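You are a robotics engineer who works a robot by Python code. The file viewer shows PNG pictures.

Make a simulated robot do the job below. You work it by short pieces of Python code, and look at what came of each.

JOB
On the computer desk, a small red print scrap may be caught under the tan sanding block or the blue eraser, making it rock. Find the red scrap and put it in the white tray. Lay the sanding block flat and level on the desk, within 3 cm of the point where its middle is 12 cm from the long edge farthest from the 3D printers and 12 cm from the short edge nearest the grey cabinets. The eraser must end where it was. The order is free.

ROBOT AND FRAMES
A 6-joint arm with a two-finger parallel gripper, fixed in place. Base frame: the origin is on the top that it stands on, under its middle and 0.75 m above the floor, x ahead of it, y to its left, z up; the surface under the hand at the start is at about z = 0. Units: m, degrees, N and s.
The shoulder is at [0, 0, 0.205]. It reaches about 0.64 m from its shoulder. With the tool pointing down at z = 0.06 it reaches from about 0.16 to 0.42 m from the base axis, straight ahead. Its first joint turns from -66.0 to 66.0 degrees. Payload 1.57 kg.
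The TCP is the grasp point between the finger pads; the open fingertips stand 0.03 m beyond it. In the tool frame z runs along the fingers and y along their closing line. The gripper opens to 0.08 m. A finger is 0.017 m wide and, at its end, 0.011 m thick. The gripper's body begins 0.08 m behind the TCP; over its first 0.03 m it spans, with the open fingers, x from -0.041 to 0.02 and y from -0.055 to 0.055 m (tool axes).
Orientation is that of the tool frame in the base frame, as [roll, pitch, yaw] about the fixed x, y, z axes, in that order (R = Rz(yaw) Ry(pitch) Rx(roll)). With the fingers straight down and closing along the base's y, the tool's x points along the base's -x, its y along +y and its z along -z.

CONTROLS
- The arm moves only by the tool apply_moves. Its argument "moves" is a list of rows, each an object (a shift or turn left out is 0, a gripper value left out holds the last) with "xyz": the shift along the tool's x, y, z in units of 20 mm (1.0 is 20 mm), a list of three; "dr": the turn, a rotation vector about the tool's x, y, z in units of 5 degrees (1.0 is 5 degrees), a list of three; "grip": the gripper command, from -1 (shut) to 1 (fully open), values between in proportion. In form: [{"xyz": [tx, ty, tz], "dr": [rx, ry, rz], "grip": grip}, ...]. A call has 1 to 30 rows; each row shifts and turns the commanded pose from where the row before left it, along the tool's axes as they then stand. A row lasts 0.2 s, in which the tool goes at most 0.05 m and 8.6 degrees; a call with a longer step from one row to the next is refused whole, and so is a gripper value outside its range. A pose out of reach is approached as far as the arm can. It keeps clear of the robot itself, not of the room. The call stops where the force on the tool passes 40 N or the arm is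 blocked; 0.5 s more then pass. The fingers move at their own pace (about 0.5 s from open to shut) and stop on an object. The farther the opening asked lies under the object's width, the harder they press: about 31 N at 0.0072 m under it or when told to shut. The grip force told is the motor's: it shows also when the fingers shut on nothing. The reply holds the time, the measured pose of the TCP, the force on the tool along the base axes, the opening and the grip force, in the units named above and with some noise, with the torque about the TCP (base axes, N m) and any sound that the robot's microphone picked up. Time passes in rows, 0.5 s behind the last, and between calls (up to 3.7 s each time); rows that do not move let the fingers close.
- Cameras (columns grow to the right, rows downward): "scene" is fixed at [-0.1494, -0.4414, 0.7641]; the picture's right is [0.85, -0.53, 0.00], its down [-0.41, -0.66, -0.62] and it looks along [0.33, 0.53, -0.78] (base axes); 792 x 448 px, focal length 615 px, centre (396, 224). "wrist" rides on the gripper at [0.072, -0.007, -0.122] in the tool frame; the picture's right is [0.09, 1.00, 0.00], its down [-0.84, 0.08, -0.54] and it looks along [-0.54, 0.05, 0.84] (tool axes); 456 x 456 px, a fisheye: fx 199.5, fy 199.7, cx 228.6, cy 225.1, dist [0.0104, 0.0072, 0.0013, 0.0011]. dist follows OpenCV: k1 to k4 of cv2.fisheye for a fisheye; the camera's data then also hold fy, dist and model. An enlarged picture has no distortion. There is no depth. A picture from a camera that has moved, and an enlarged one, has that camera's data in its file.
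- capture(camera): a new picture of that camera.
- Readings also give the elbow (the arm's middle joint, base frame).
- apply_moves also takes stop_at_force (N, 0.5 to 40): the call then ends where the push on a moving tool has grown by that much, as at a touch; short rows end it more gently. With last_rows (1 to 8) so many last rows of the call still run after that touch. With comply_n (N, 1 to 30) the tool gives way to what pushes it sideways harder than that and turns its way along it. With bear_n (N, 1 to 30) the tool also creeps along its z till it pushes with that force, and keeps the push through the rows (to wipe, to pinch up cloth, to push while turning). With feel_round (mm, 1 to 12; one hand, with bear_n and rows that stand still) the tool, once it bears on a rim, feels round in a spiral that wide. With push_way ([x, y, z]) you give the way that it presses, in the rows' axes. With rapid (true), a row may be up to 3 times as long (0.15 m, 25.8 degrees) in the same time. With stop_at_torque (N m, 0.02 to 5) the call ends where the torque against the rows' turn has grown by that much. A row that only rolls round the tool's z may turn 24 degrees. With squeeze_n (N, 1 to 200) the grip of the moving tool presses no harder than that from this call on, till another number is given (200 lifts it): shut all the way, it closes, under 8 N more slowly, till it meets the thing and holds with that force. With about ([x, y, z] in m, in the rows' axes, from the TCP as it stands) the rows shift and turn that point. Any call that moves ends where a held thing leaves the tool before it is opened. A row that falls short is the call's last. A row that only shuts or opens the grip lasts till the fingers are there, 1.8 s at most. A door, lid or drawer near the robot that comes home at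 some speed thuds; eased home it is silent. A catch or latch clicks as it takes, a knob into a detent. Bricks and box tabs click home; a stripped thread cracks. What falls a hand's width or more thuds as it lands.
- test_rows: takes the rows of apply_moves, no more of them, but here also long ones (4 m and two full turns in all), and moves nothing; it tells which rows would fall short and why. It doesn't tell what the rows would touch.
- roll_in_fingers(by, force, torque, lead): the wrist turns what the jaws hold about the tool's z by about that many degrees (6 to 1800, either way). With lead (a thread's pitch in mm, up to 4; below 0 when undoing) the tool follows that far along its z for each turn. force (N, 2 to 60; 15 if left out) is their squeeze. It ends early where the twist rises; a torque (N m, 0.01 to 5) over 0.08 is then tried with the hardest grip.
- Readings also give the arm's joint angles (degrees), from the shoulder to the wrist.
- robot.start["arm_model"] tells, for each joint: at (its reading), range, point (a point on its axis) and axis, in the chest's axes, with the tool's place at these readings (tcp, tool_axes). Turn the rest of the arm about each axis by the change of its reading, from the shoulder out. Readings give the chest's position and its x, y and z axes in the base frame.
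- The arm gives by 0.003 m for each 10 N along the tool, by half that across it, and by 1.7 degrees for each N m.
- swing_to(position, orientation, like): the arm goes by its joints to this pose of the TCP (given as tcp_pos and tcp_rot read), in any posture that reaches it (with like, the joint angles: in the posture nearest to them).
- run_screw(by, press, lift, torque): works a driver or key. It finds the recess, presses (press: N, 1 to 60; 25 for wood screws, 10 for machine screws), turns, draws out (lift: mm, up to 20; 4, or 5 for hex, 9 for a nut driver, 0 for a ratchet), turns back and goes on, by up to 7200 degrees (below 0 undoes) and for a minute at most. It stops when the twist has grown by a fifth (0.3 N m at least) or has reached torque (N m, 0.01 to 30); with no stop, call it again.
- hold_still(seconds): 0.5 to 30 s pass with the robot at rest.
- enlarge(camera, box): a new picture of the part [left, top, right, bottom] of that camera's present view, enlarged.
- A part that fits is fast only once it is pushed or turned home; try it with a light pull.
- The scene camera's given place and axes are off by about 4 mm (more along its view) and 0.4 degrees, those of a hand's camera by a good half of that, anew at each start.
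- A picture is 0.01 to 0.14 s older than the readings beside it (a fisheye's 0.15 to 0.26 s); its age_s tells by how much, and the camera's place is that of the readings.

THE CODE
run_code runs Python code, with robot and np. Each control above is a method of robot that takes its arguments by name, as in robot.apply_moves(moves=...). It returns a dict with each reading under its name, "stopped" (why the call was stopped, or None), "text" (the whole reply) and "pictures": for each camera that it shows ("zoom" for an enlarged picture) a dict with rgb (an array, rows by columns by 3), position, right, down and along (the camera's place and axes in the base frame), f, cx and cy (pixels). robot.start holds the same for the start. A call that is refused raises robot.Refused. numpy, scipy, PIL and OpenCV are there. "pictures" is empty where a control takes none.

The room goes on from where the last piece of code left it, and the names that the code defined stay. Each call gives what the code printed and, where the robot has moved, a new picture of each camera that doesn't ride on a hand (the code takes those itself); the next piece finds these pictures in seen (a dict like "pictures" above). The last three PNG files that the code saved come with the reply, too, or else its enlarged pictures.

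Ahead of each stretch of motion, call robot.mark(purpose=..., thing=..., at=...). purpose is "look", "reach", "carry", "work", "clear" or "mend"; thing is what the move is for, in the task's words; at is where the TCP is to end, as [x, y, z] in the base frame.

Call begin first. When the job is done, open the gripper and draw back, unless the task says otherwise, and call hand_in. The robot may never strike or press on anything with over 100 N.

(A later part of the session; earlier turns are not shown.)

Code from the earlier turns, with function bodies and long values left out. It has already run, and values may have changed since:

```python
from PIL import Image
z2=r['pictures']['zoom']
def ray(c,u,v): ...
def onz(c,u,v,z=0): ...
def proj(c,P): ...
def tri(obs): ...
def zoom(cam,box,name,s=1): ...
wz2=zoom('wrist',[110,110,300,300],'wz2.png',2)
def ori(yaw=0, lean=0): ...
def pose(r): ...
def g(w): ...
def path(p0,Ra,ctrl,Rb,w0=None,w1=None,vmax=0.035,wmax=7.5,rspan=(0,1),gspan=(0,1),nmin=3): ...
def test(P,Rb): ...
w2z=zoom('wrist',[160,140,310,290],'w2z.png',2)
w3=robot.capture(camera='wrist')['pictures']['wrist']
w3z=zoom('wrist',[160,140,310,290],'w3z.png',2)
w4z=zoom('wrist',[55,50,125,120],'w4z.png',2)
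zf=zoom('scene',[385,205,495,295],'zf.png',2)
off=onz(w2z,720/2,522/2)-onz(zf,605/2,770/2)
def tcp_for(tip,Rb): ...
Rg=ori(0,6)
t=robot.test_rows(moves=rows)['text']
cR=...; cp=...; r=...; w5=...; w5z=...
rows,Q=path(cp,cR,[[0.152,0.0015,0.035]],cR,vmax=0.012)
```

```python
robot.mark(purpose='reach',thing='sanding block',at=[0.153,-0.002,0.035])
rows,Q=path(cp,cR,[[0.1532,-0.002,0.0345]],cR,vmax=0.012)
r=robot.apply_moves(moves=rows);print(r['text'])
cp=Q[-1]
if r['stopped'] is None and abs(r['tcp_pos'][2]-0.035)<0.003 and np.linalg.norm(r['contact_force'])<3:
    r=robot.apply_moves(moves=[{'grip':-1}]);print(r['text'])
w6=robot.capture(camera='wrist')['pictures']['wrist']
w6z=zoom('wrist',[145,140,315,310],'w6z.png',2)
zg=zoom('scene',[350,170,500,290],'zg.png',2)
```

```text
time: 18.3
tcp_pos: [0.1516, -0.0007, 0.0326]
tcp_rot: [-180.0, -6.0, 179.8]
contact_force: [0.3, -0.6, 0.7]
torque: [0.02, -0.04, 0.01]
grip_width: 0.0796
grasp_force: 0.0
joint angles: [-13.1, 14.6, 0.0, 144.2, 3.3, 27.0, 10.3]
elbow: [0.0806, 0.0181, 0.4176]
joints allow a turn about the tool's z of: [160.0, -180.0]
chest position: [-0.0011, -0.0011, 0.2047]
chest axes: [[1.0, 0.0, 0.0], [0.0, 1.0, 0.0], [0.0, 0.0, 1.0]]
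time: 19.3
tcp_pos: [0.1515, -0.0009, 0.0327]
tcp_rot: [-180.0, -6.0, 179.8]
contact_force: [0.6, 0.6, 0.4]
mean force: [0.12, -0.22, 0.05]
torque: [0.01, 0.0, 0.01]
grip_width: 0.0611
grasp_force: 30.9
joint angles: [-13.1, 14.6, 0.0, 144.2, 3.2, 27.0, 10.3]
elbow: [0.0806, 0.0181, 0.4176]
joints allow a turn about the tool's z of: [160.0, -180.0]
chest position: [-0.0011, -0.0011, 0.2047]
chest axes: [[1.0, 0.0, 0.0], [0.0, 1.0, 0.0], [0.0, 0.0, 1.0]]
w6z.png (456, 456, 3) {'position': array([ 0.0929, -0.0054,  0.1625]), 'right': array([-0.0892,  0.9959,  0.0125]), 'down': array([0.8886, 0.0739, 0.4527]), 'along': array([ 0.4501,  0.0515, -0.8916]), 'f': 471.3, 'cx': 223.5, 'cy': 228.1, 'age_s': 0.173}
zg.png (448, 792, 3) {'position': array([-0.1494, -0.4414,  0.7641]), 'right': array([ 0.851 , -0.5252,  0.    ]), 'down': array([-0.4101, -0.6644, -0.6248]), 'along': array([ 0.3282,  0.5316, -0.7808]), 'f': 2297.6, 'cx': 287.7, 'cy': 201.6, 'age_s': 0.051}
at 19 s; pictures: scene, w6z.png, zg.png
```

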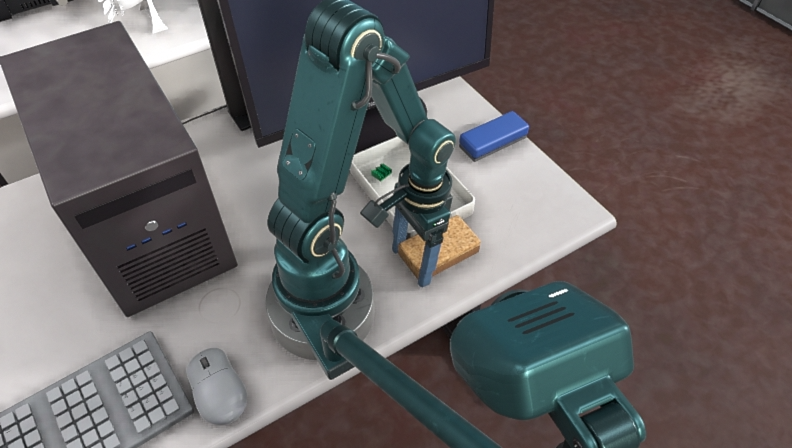

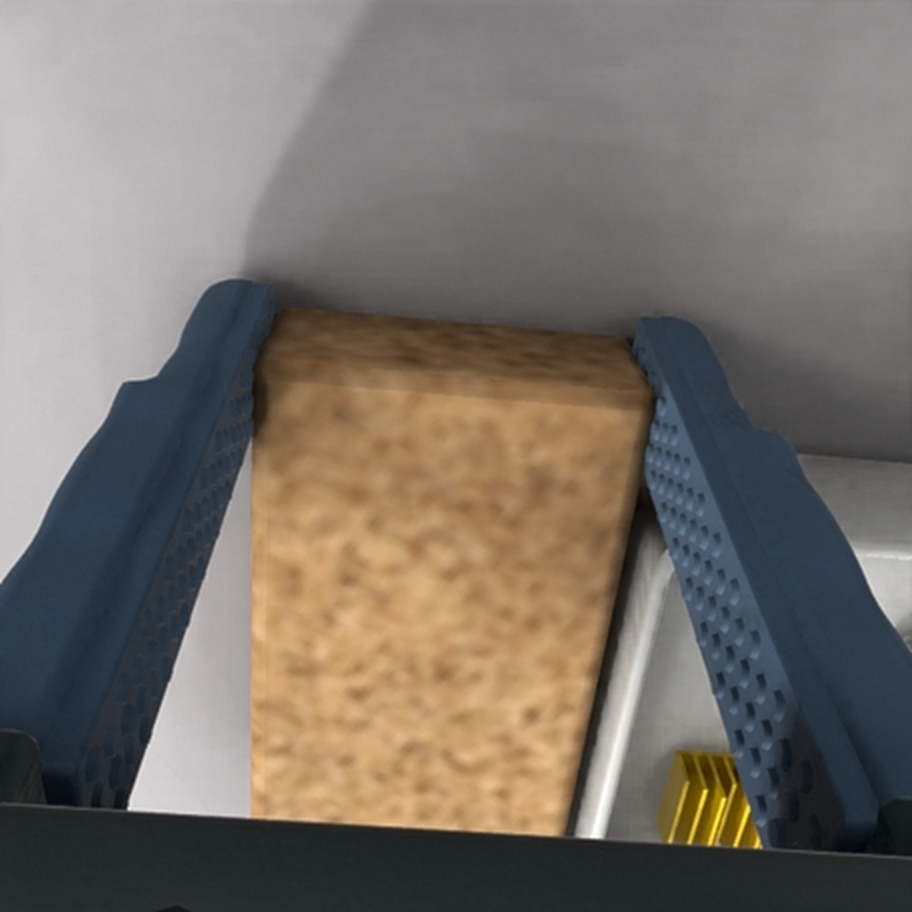

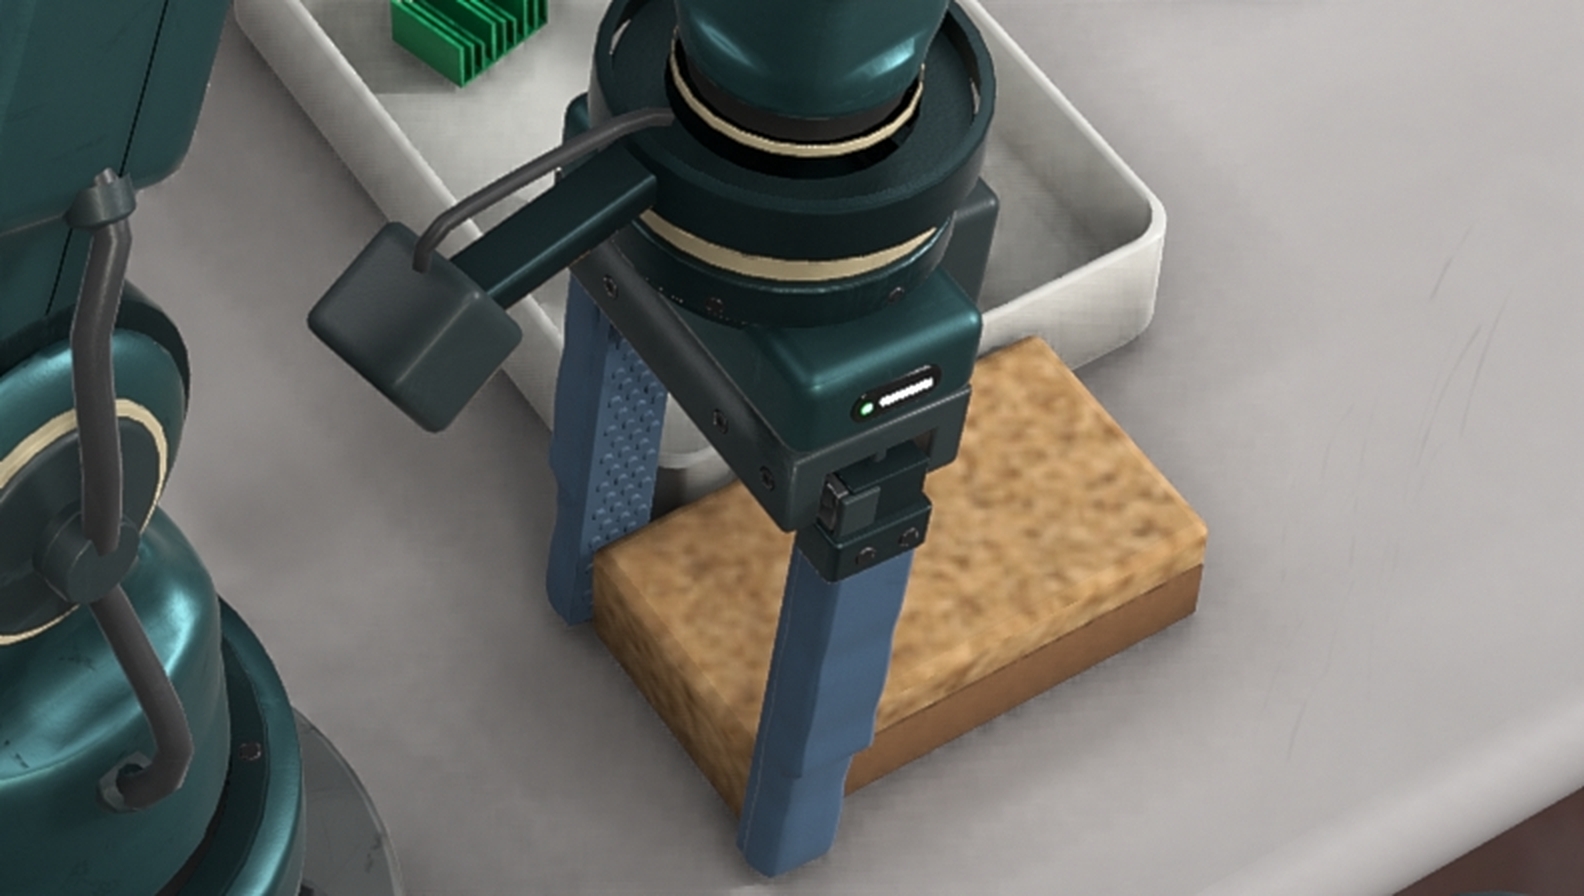

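```python
print('tray shift',onz(zg,1165/2,212/2,0.035)-onz(zg,1172/2,217/2,0.035), onz(zg,675/2,468/2,0.035)-onz(zg,683/2,476/2,0.035))
print('tray far wall',[onz(w3z,a/2,b/2,0.035) for a,b in [(0,639),(300,662),(530,679)]],[onz(wz2,a/2,b/2,0.035) for a,b in [(420,463),(720,487)]])
print('desk corner from w3',onz(w3,172/2,607/2),onz(w3,215/2,617/2))
print('desk edge from w5',onz(w5,278/2,270/2,-0.01),onz(w5,283/2,420/2,-0.01),onz(w5,305/2,580/2,-0.01))
cp,_=pose(r)
goal=np.array([0.320,0.020,0.0327])
rows,Q=path(cp,cR,[[0.1505,-0.008,0.088],[0.322,0.010,0.088],goal+[0,0,0.008]],cR,vmax=0.02)
print(len(rows),Q,robot.test_rows(moves=rows)['text'])
```

```text
tray shift [-0.0004  0.0019  0.    ] [-0.0003  0.0026  0.    ]
tray far wall [array([0.2961, 0.0903, 0.035 ]), array([0.2965, 0.1355, 0.035 ]), array([0.2967, 0.1711, 0.035 ])] [array([0.2962, 0.0519, 0.035 ]), array([0.2956, 0.2129, 0.035 ])]
desk corner from w3 [ 0.4843 -0.0915  0.    ] [ 0.4827 -0.0424  0.    ]
desk edge from w5 [ 0.0984 -0.0987 -0.01  ] [ 0.1886 -0.1    -0.01  ] [ 0.3261 -0.1019 -0.01  ]
17 [[ 0.1515 -0.0009  0.0327]
 [ 0.1515 -0.0011  0.0345]
 [ 0.1518 -0.0018  0.0401]
 [ 0.1535 -0.0028  0.0492]
 [ 0.1587 -0.0037  0.061 ]
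 [ 0.1703 -0.004   0.0729]
 [ 0.1872 -0.0033  0.0813]
 [ 0.2056 -0.0019  0.0858]
 [ 0.2244 -0.0002  0.0877]
 [ 0.2432  0.0018  0.0879]
 [ 0.262   0.004   0.0867]
 [ 0.2805  0.0066  0.0836]
 [ 0.2981  0.0098  0.0772]
 [ 0.3111  0.0133  0.0675]
 [ 0.3177  0.0163  0.0567]
 [ 0.3198  0.0184  0.048 ]
 [ 0.32    0.0196  0.0425]
 [ 0.32    0.02    0.0407]] every row is in reach
at 19 s; pictures: scene
```

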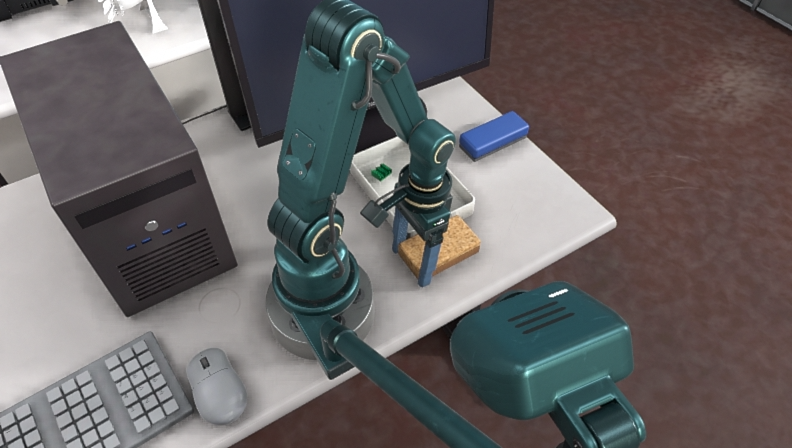

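```python
lo=np.array([0.162,0.034,0]);hi=np.array([0.298,0.23,0.036])
def dbox(P): return np.linalg.norm(np.maximum(0,np.maximum(lo-P,P-hi)),axis=-1).min()
F=np.array([[x,y,z] for x in (-0.0085,0,0.0085) for y in (0.031,0.038,0.046) for z in np.linspace(-0.02,0.03,11)])@cR.T
B=np.array([[x,0.032,-0.0327] for x in np.linspace(-0.007,0.103,12)])
goal=np.array([0.319,0.020,0.0327])
rows,Q=path(cp,cR,[[0.1505,-0.008,0.06],[0.151,-0.016,0.09],[0.320,-0.008,0.09],[0.320,0.018,0.066],goal+[0,0,0.009]],cR,vmax=0.02)
for q in Q: print(q,round(dbox(q+F),4),round(dbox(q+B),4))
print(len(rows),robot.test_rows(moves=rows)['text'])
```

```text
[ 0.1515 -0.0009  0.0327] 0.0017 0.0029
[ 0.1514 -0.0013  0.0344] 0.0021 0.0033
[ 0.1513 -0.0027  0.0394] 0.0028 0.0047
[ 0.151  -0.0049  0.0479] 0.0037 0.0069
[ 0.1508 -0.0079  0.0597] 0.0054 0.0099
[ 0.1507 -0.012   0.0748] 0.01 0.0152
[ 0.1653 -0.0139  0.0848] 0.0182 0.0227
[ 0.1849 -0.0139  0.088 ] 0.0213 0.025
[ 0.2047 -0.0133  0.0894] 0.0227 0.0257
[ 0.2246 -0.0125  0.0899] 0.0232 0.0257
[ 0.2444 -0.0115  0.09  ] 0.0232 0.0252
[ 0.2642 -0.0102  0.0896] 0.0229 0.0242
[ 0.2839 -0.0081  0.0886] 0.0218 0.0223
[ 0.3034 -0.0048  0.0863] 0.0206 0.0188
[0.3192 0.0026 0.0802] 0.018 0.0183
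[0.3199 0.0126 0.0683] 0.0108 0.0149
[0.3196 0.0173 0.0571] 0.01 0.0146
[0.3193 0.0192 0.0486] 0.0097 0.0143
[0.3191 0.0198 0.0434] 0.0095 0.0141
[0.319  0.02   0.0417] 0.0094 0.014
19 every row is in reach
at 19 s; pictures: scene
```

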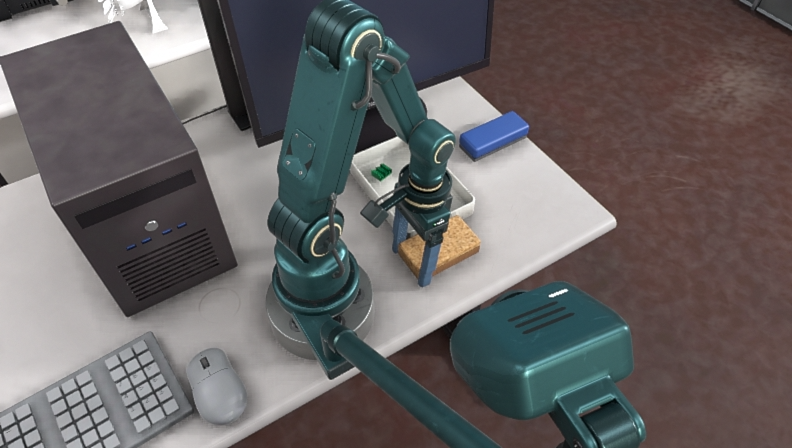

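```python
rows,Q=path(cp,cR,[[0.1495,-0.008,0.062],[0.151,-0.018,0.092],[0.235,-0.018,0.097],[0.320,-0.002,0.09],[0.320,0.018,0.062],goal+[0,0,0.009]],cR,vmax=0.018)
cl=[min(dbox(q+F),dbox(q+B)) for q in Q];print(np.array(cl))
t=robot.test_rows(moves=rows)['text'];print(len(rows),t)
if t.startswith('every') and min(cl[6:])>0.008 and min(cl)>=cl[0]:
    robot.mark(purpose='carry',thing='sanding block',at=goal.tolist())
    r=robot.apply_moves(moves=rows);print(r['text'])
    cp=Q[-1]
    w7=robot.capture(camera='wrist')['pictures']['wrist']
    Image.fromarray(w7['rgb']).resize((912,912),Image.LANCZOS).save('w7.png')
    w7z=zoom('wrist',[145,140,315,310],'w7z.png',2)
    zh=zoom('scene',[420,150,630,280],'zh.png',2)
```

```text
[0.0017 0.0021 0.0026 0.0038 0.005  0.0066 0.0137 0.0232 0.0272 0.0286
 0.0292 0.0291 0.0285 0.0275 0.0261 0.0222 0.0185 0.0132 0.0102 0.0099
 0.0097 0.0095 0.0094]
22 every row is in reach
time: 24.1
tcp_pos: [0.3185, 0.0206, 0.0438]
tcp_rot: [179.9, -6.3, 179.9]
contact_force: [0.1, 0.4, -0.3]
torque: [0.01, 0.0, -0.01]
grip_width: 0.0611
grasp_force: 30.8
joint angles: [-10.0, 43.1, 0.0, 83.9, 1.3, 59.1, 9.4]
elbow: [0.1717, 0.0273, 0.356]
joints allow a turn about the tool's z of: [160.0, -180.0]
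chest position: [-0.0011, -0.0011, 0.2047]
chest axes: [[1.0, 0.0, 0.0], [0.0, 1.0, 0.0], [0.0, 0.0, 1.0]]
w7z.png (456, 456, 3) {'position': array([0.2608, 0.0145, 0.1726]), 'right': array([-0.089 ,  0.996 ,  0.0113]), 'down': array([0.8914, 0.0745, 0.4471]), 'along': array([ 0.4445,  0.0499, -0.8944]), 'f': 471.3, 'cx': 223.5, 'cy': 228.1, 'age_s': 0.165}
zh.png (448, 792, 3) {'position': array([-0.1494, -0.4414,  0.7641]), 'right': array([ 0.851 , -0.5252,  0.    ]), 'down': array([-0.4101, -0.6644, -0.6248]), 'along': array([ 0.3282,  0.5316, -0.7808]), 'f': 2120.9, 'cx': -48.6, 'cy': 255.0, 'age_s': 0.043}
at 24 s; pictures: scene, w7.png, w7z.png, zh.png
```

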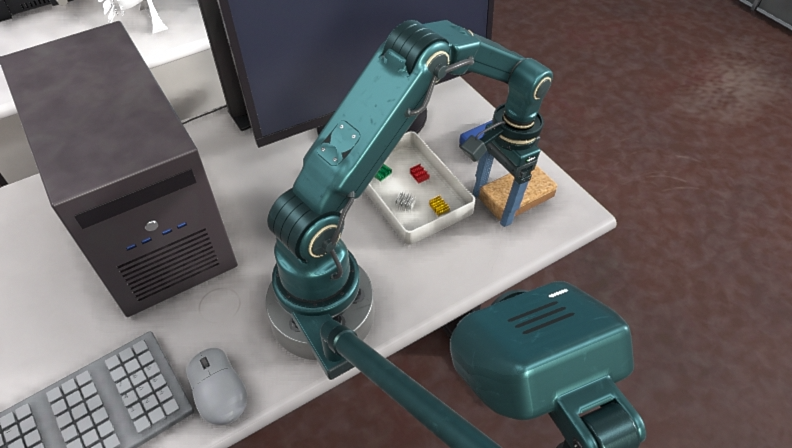

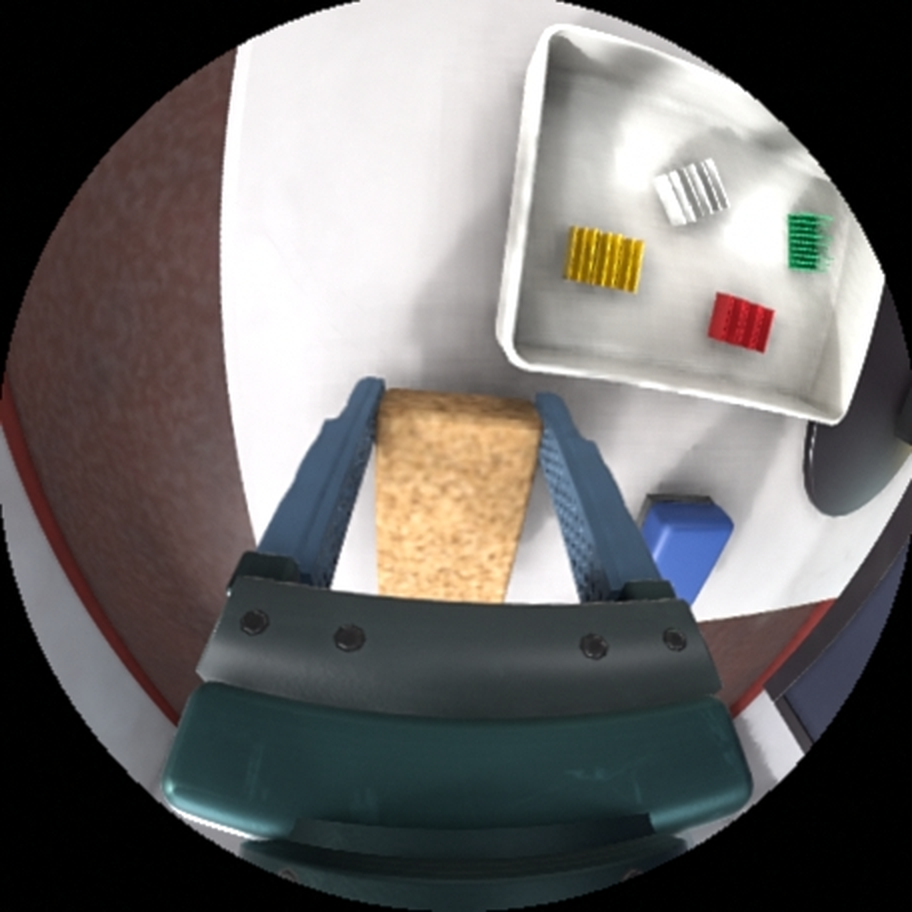

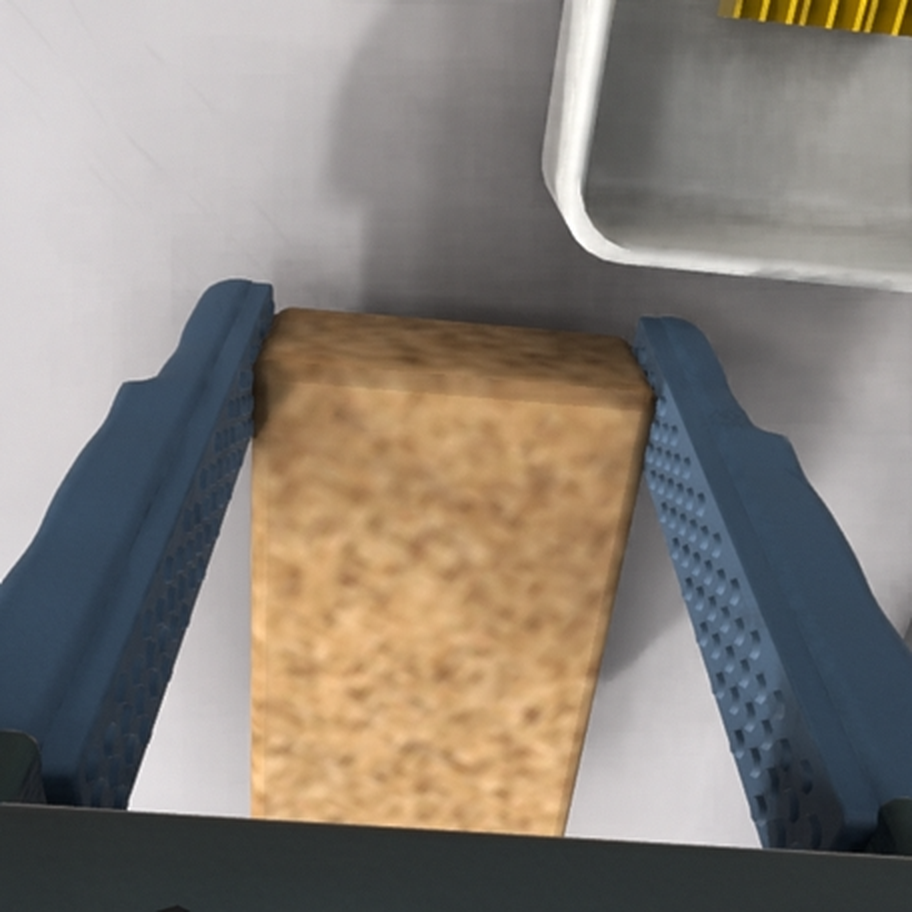

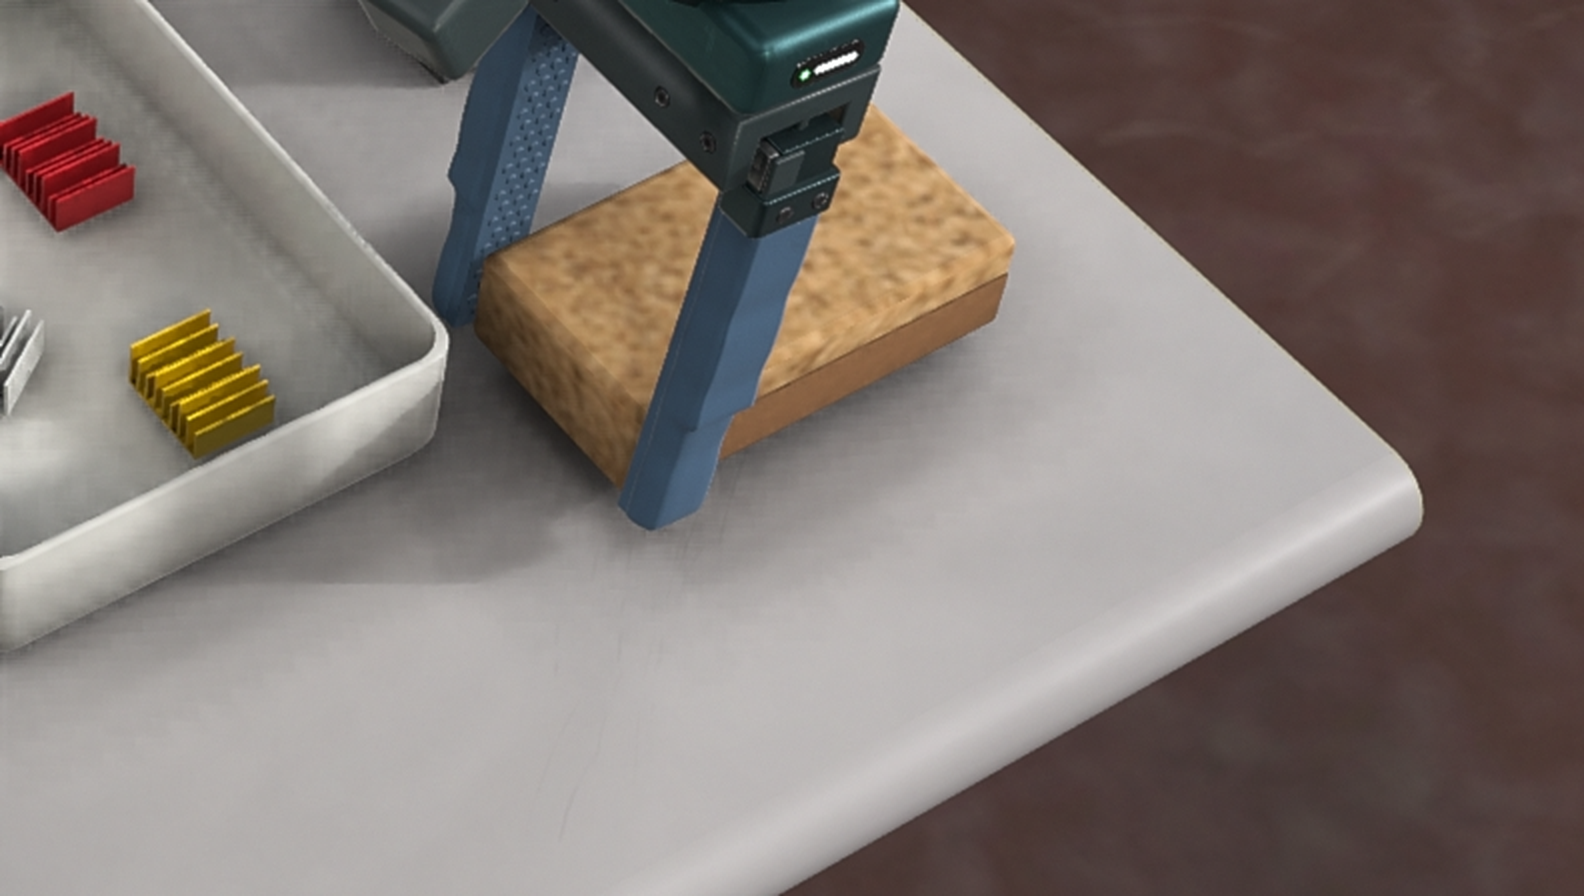

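```python
p,R=pose(r)
rows=[{'xyz':(R.T@np.array([0,0,-d])/0.02).tolist()} for d in (0.004,0.0035,0.002,0.0015,0.001)]
r=robot.apply_moves(moves=rows,stop_at_force=4);print(r['text'])
zh=zoom('scene',[420,150,630,280],'zh.png',2)
```

```text
time: 25.5
tcp_pos: [0.3198, 0.0197, 0.0338]
tcp_rot: [179.9, -6.3, 180.0]
contact_force: [0.8, 0.2, 0.9]
torque: [-0.04, -0.01, -0.01]
grip_width: 0.0611
grasp_force: 31.4
joint angles: [-10.1, 44.6, 0.0, 84.1, 1.4, 57.4, 9.4]
elbow: [0.1746, 0.0289, 0.3473]
joints allow a turn about the tool's z of: [160.0, -180.0]
chest position: [-0.0011, -0.0011, 0.2047]
chest axes: [[1.0, 0.0, 0.0], [0.0, 1.0, 0.0], [0.0, 0.0, 1.0]]
stopped in row 5: the force on the tool changed by as much as was asked; the commanded pose now lies on the row's line, as far along as the tool got
zh.png (448, 792, 3) {'position': array([-0.1494, -0.4414,  0.7641]), 'right': array([ 0.851 , -0.5252,  0.    ]), 'down': array([-0.4101, -0.6644, -0.6248]), 'along': array([ 0.3282,  0.5316, -0.7808]), 'f': 2120.9, 'cx': -48.6, 'cy': 255.0, 'age_s': 0.029}
at 26 s; pictures: scene, zh.png
```

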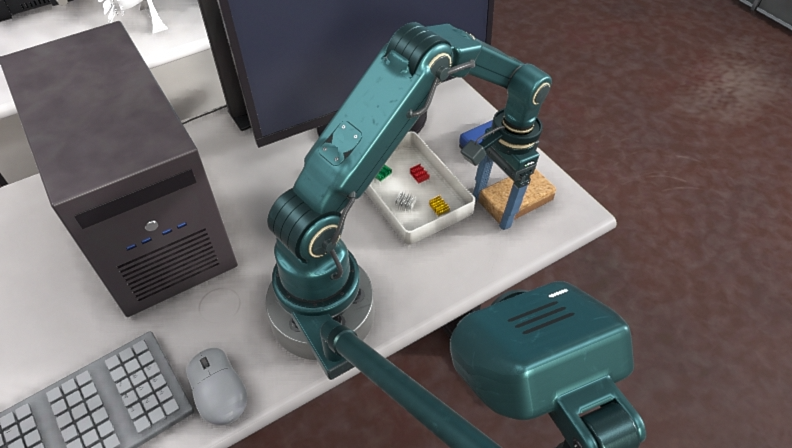

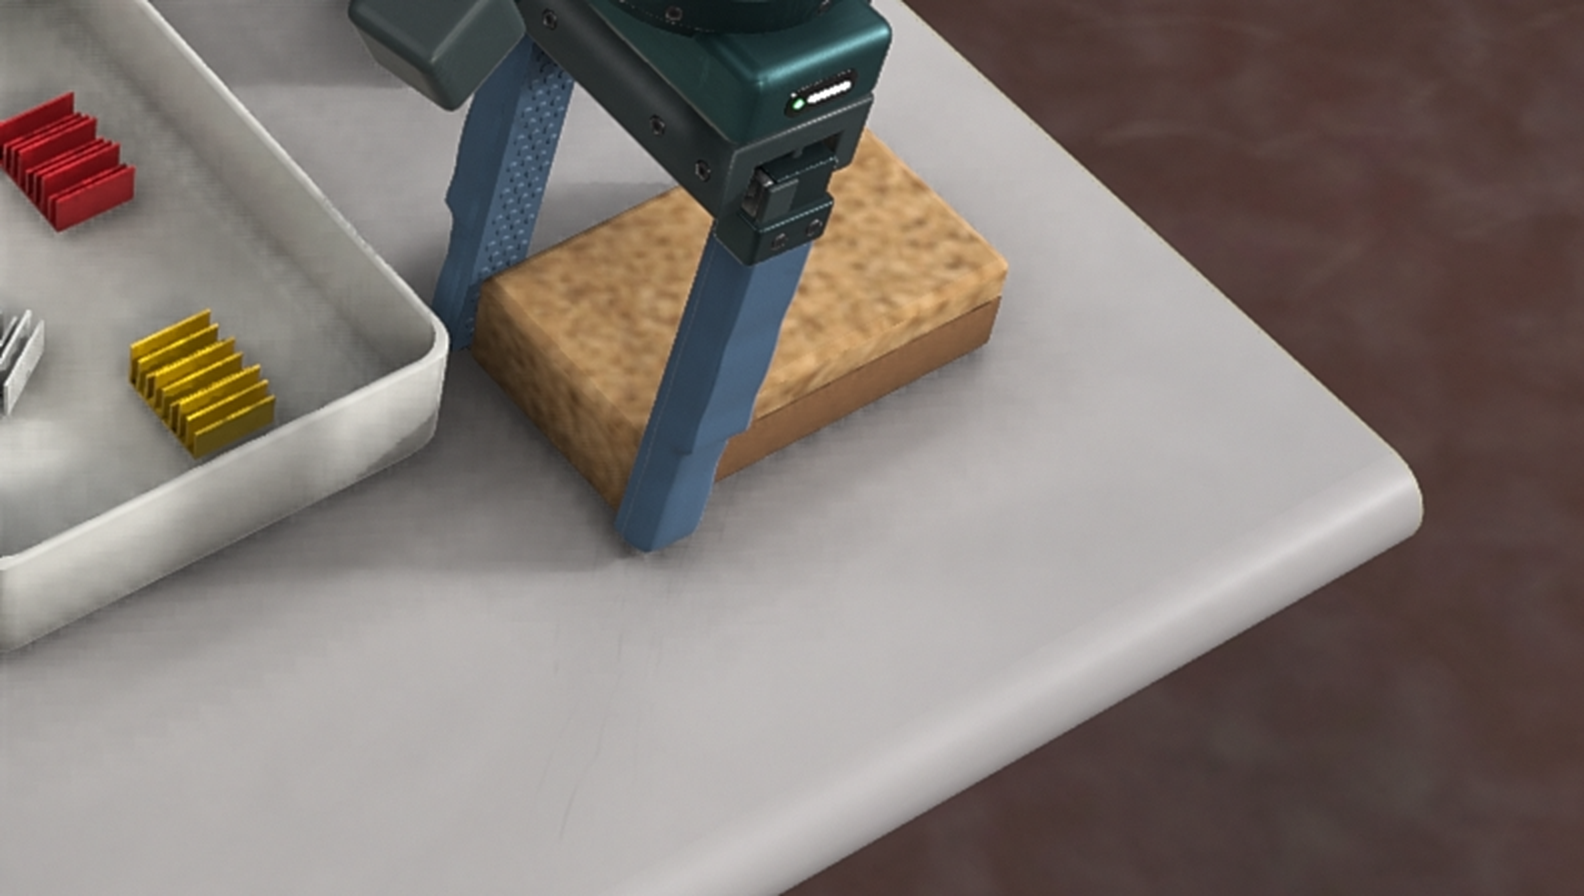

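```python
a=onz(zh,989/2,341/2);b=onz(zh,471/2,357/2);c=(a+b)/2
e=[onz(zh,u/2,v/2) for u,v in [(903,0),(1385,440)]]
# the long edge is a half-round of about 13 mm radius: the silhouette ray is tangent to it
o,d=ray(zh,1100/2,712/2);rad=0.013
d2=d[1:]/np.linalg.norm(d[1:]);yc=o[1]+d2[0]*(-rad-o[2])/d2[1]+rad/abs(d2[1])
dx=np.mean([q[0] for q in e])-c[0];dy=c[1]-(yc-rad)
print(a,b,c,e,yc-rad,dx,dy)
if np.hypot(dx-0.12,dy-0.12)<0.018:
    robot.mark(purpose='clear',thing='sanding block',at=[0.29,0.02,0.18])
    r=robot.apply_moves(moves=[{'grip':1}]);print(r['grip_width'])
    cp,_=pose(r)
    rows,Q=path(cp,cR,[[0.322,0.0197,0.10],[0.318,0.02,0.14],[0.29,0.02,0.18]],cR,vmax=0.03)
    r=robot.apply_moves(moves=rows);print(r['text'])
    w8=robot.capture(camera='wrist')['pictures']['wrist']
    Image.fromarray(w8['rgb']).resize((912,912),Image.LANCZOS).save('w8.png')
    w8z=zoom('wrist',[130,120,320,310],'w8z.png',2)
    zi=zoom('scene',[340,95,640,270],'zi.png',2)
```

```text
[ 0.4192 -0.0132  0.    ] [ 0.3111  0.0475 -0.    ] [ 0.3651  0.0172 -0.    ] [array([0.4766, 0.0866, 0.    ]), array([ 0.4777, -0.0853,  0.    ])] -0.10301695027377984 0.1120332716770191 0.12017742436318553
0.0801
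time: 28.3
tcp_pos: [0.2923, 0.0187, 0.1796]
tcp_rot: [180.0, -6.1, 179.8]
contact_force: [-1.5, 0.5, -1.0]
torque: [-0.03, 0.0, 0.0]
grip_width: 0.0801
grasp_force: 0.0
joint angles: [-10.8, 25.3, 0.0, 73.7, 1.2, 87.0, 10.8]
elbow: [0.1187, 0.0244, 0.3995]
joints allow a turn about the tool's z of: [160.0, -180.0]
chest position: [-0.0011, -0.0011, 0.2047]
chest axes: [[1.0, 0.0, 0.0], [0.0, 1.0, 0.0], [0.0, 0.0, 1.0]]
w8z.png (456, 456, 3) {'position': array([0.2328, 0.015 , 0.308 ]), 'right': array([-0.0883,  0.996 ,  0.011 ]), 'down': array([0.8898, 0.0739, 0.4503]), 'along': array([ 0.4477,  0.0496, -0.8929]), 'f': 399.7, 'cx': 238.0, 'cy': 255.9, 'age_s': 0.19}
zi.png (448, 792, 3) {'position': array([-0.1494, -0.4414,  0.7641]), 'right': array([ 0.851 , -0.5252,  0.    ]), 'down': array([-0.4101, -0.6644, -0.6248]), 'along': array([ 0.3282,  0.5316, -0.7808]), 'f': 1575.5, 'cx': 155.4, 'cy': 330.2, 'age_s': 0.035}
at 28 s; pictures: scene, w8.png, w8z.png, zi.png
```

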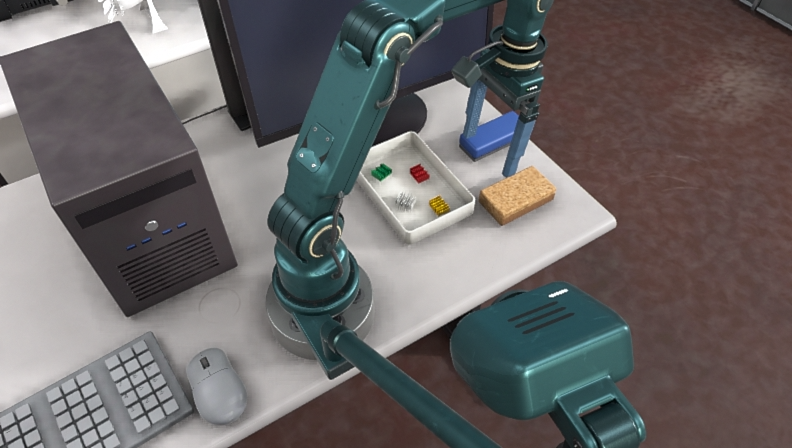

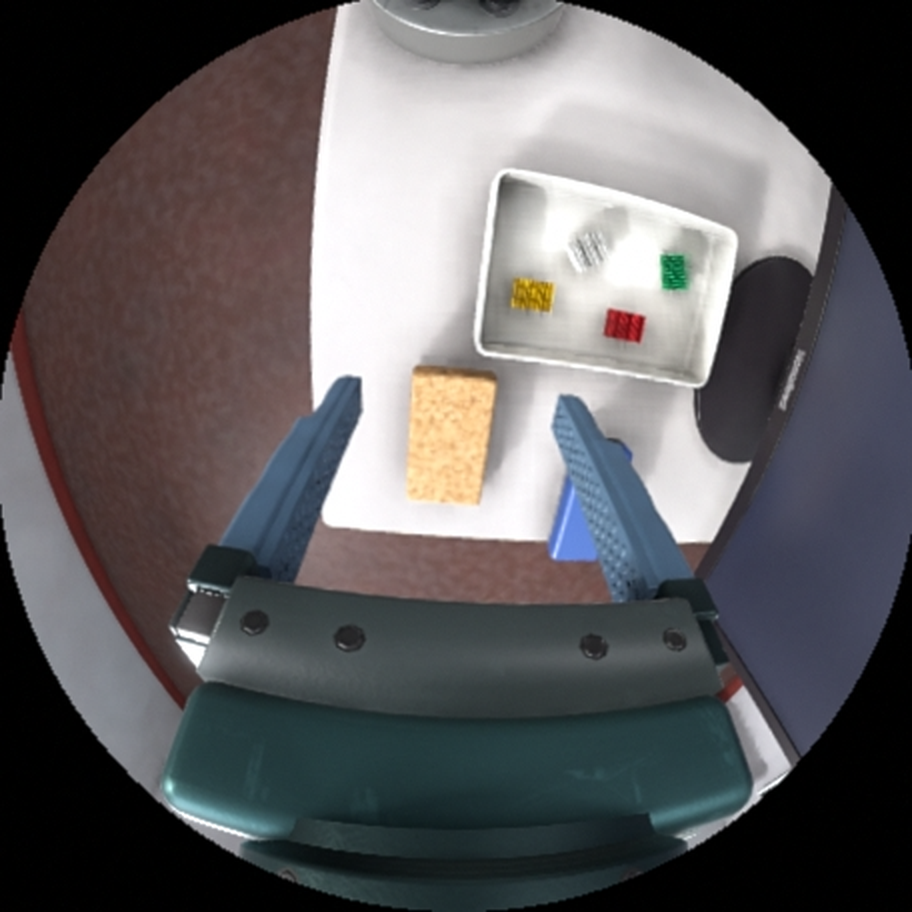

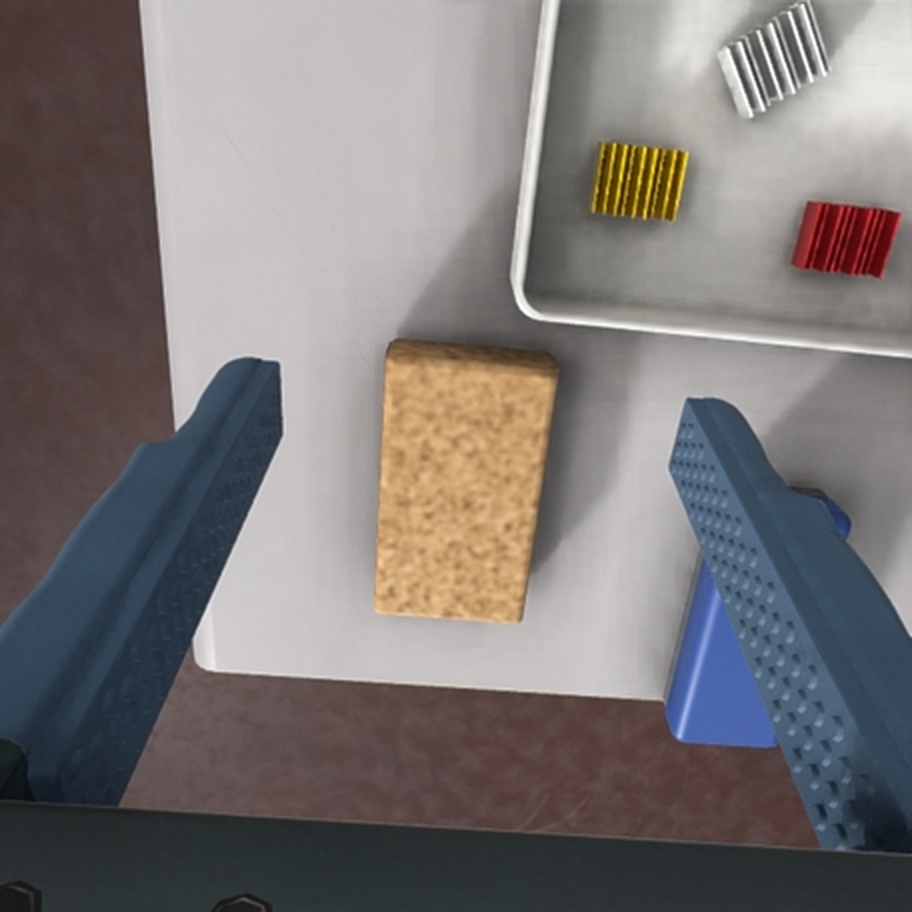

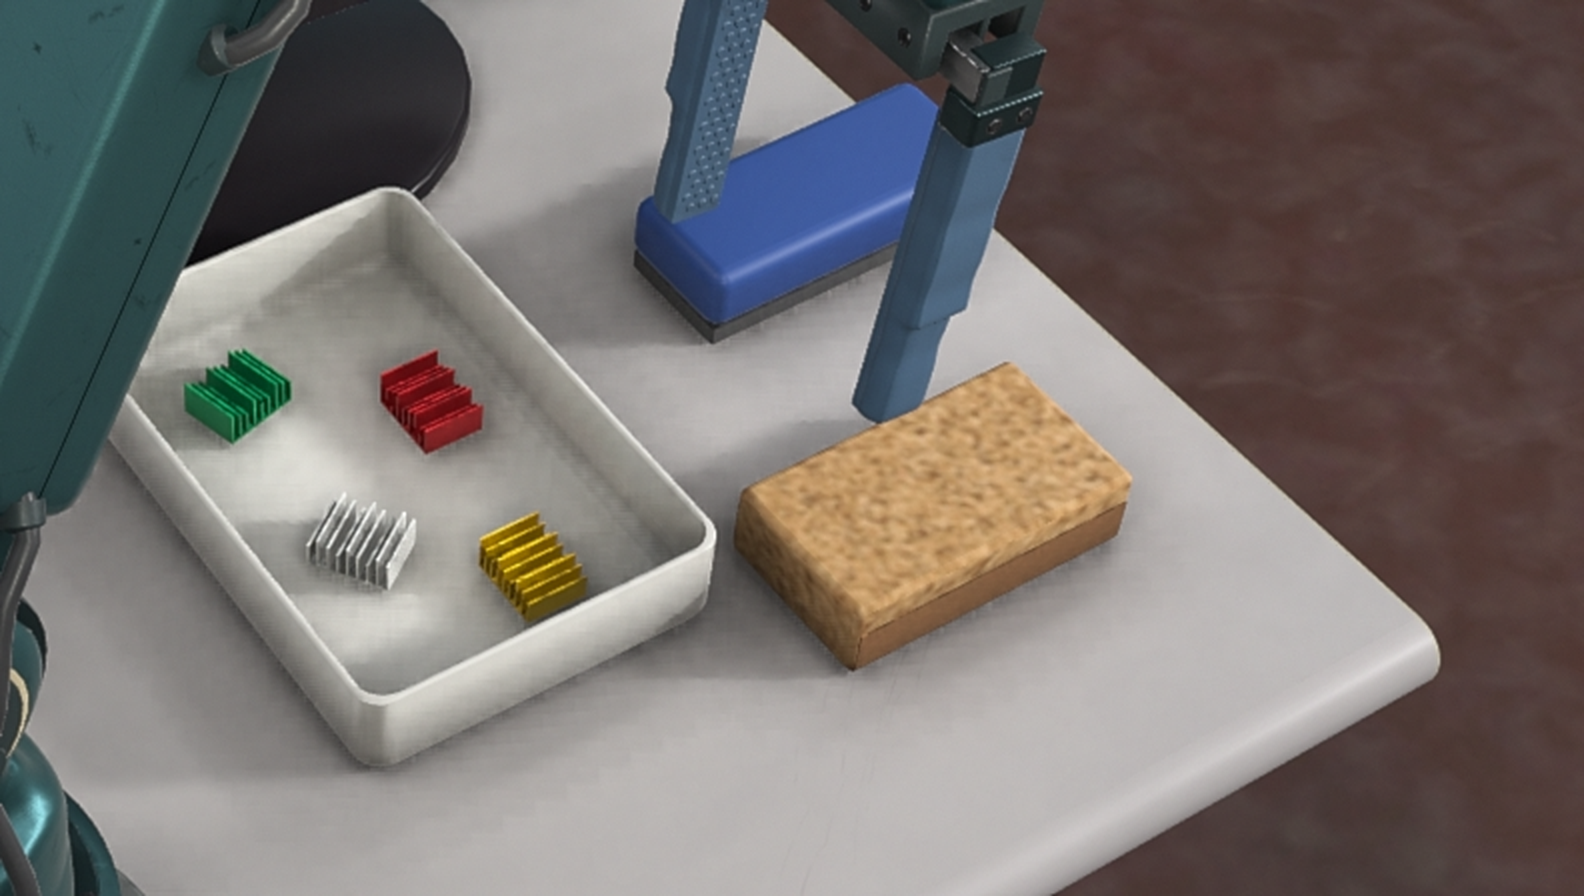

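```python
T=np.array([onz(w8z,a/2,b/2,0.026) for a,b in [(385,356),(558,370),(375,613),(523,623)]]);c=T.mean(0)
sx=np.mean([onz(w8z,a/2,b/2)[0] for a,b in [(216,671),(663,701)]])
ly=np.mean([onz(w8z,a/2,b/2,-0.012)[1] for a,b in [(141,0),(174,430),(193,650)]])
print(T,c,'to short edge',sx-c[0],'to long edge',c[1]-ly)
print('eraser corner now/before',onz(zi,713/2,343/2),onz(z2,305,345))
```

```text
[[ 0.3145 -0.0075  0.026 ]
 [ 0.3143  0.0552  0.026 ]
 [ 0.4253 -0.0075  0.026 ]
 [ 0.4253  0.0553  0.026 ]] [0.3698 0.0239 0.026 ] to short edge 0.1130197940561759 to long edge 0.12182243011780522
eraser corner now/before [0.3595 0.1243 0.    ] [0.3597 0.1242 0.    ]
at 28 s; pictures: none, as the robot has not moved
```

Request:
hand_in()

```text
Handed in.
```

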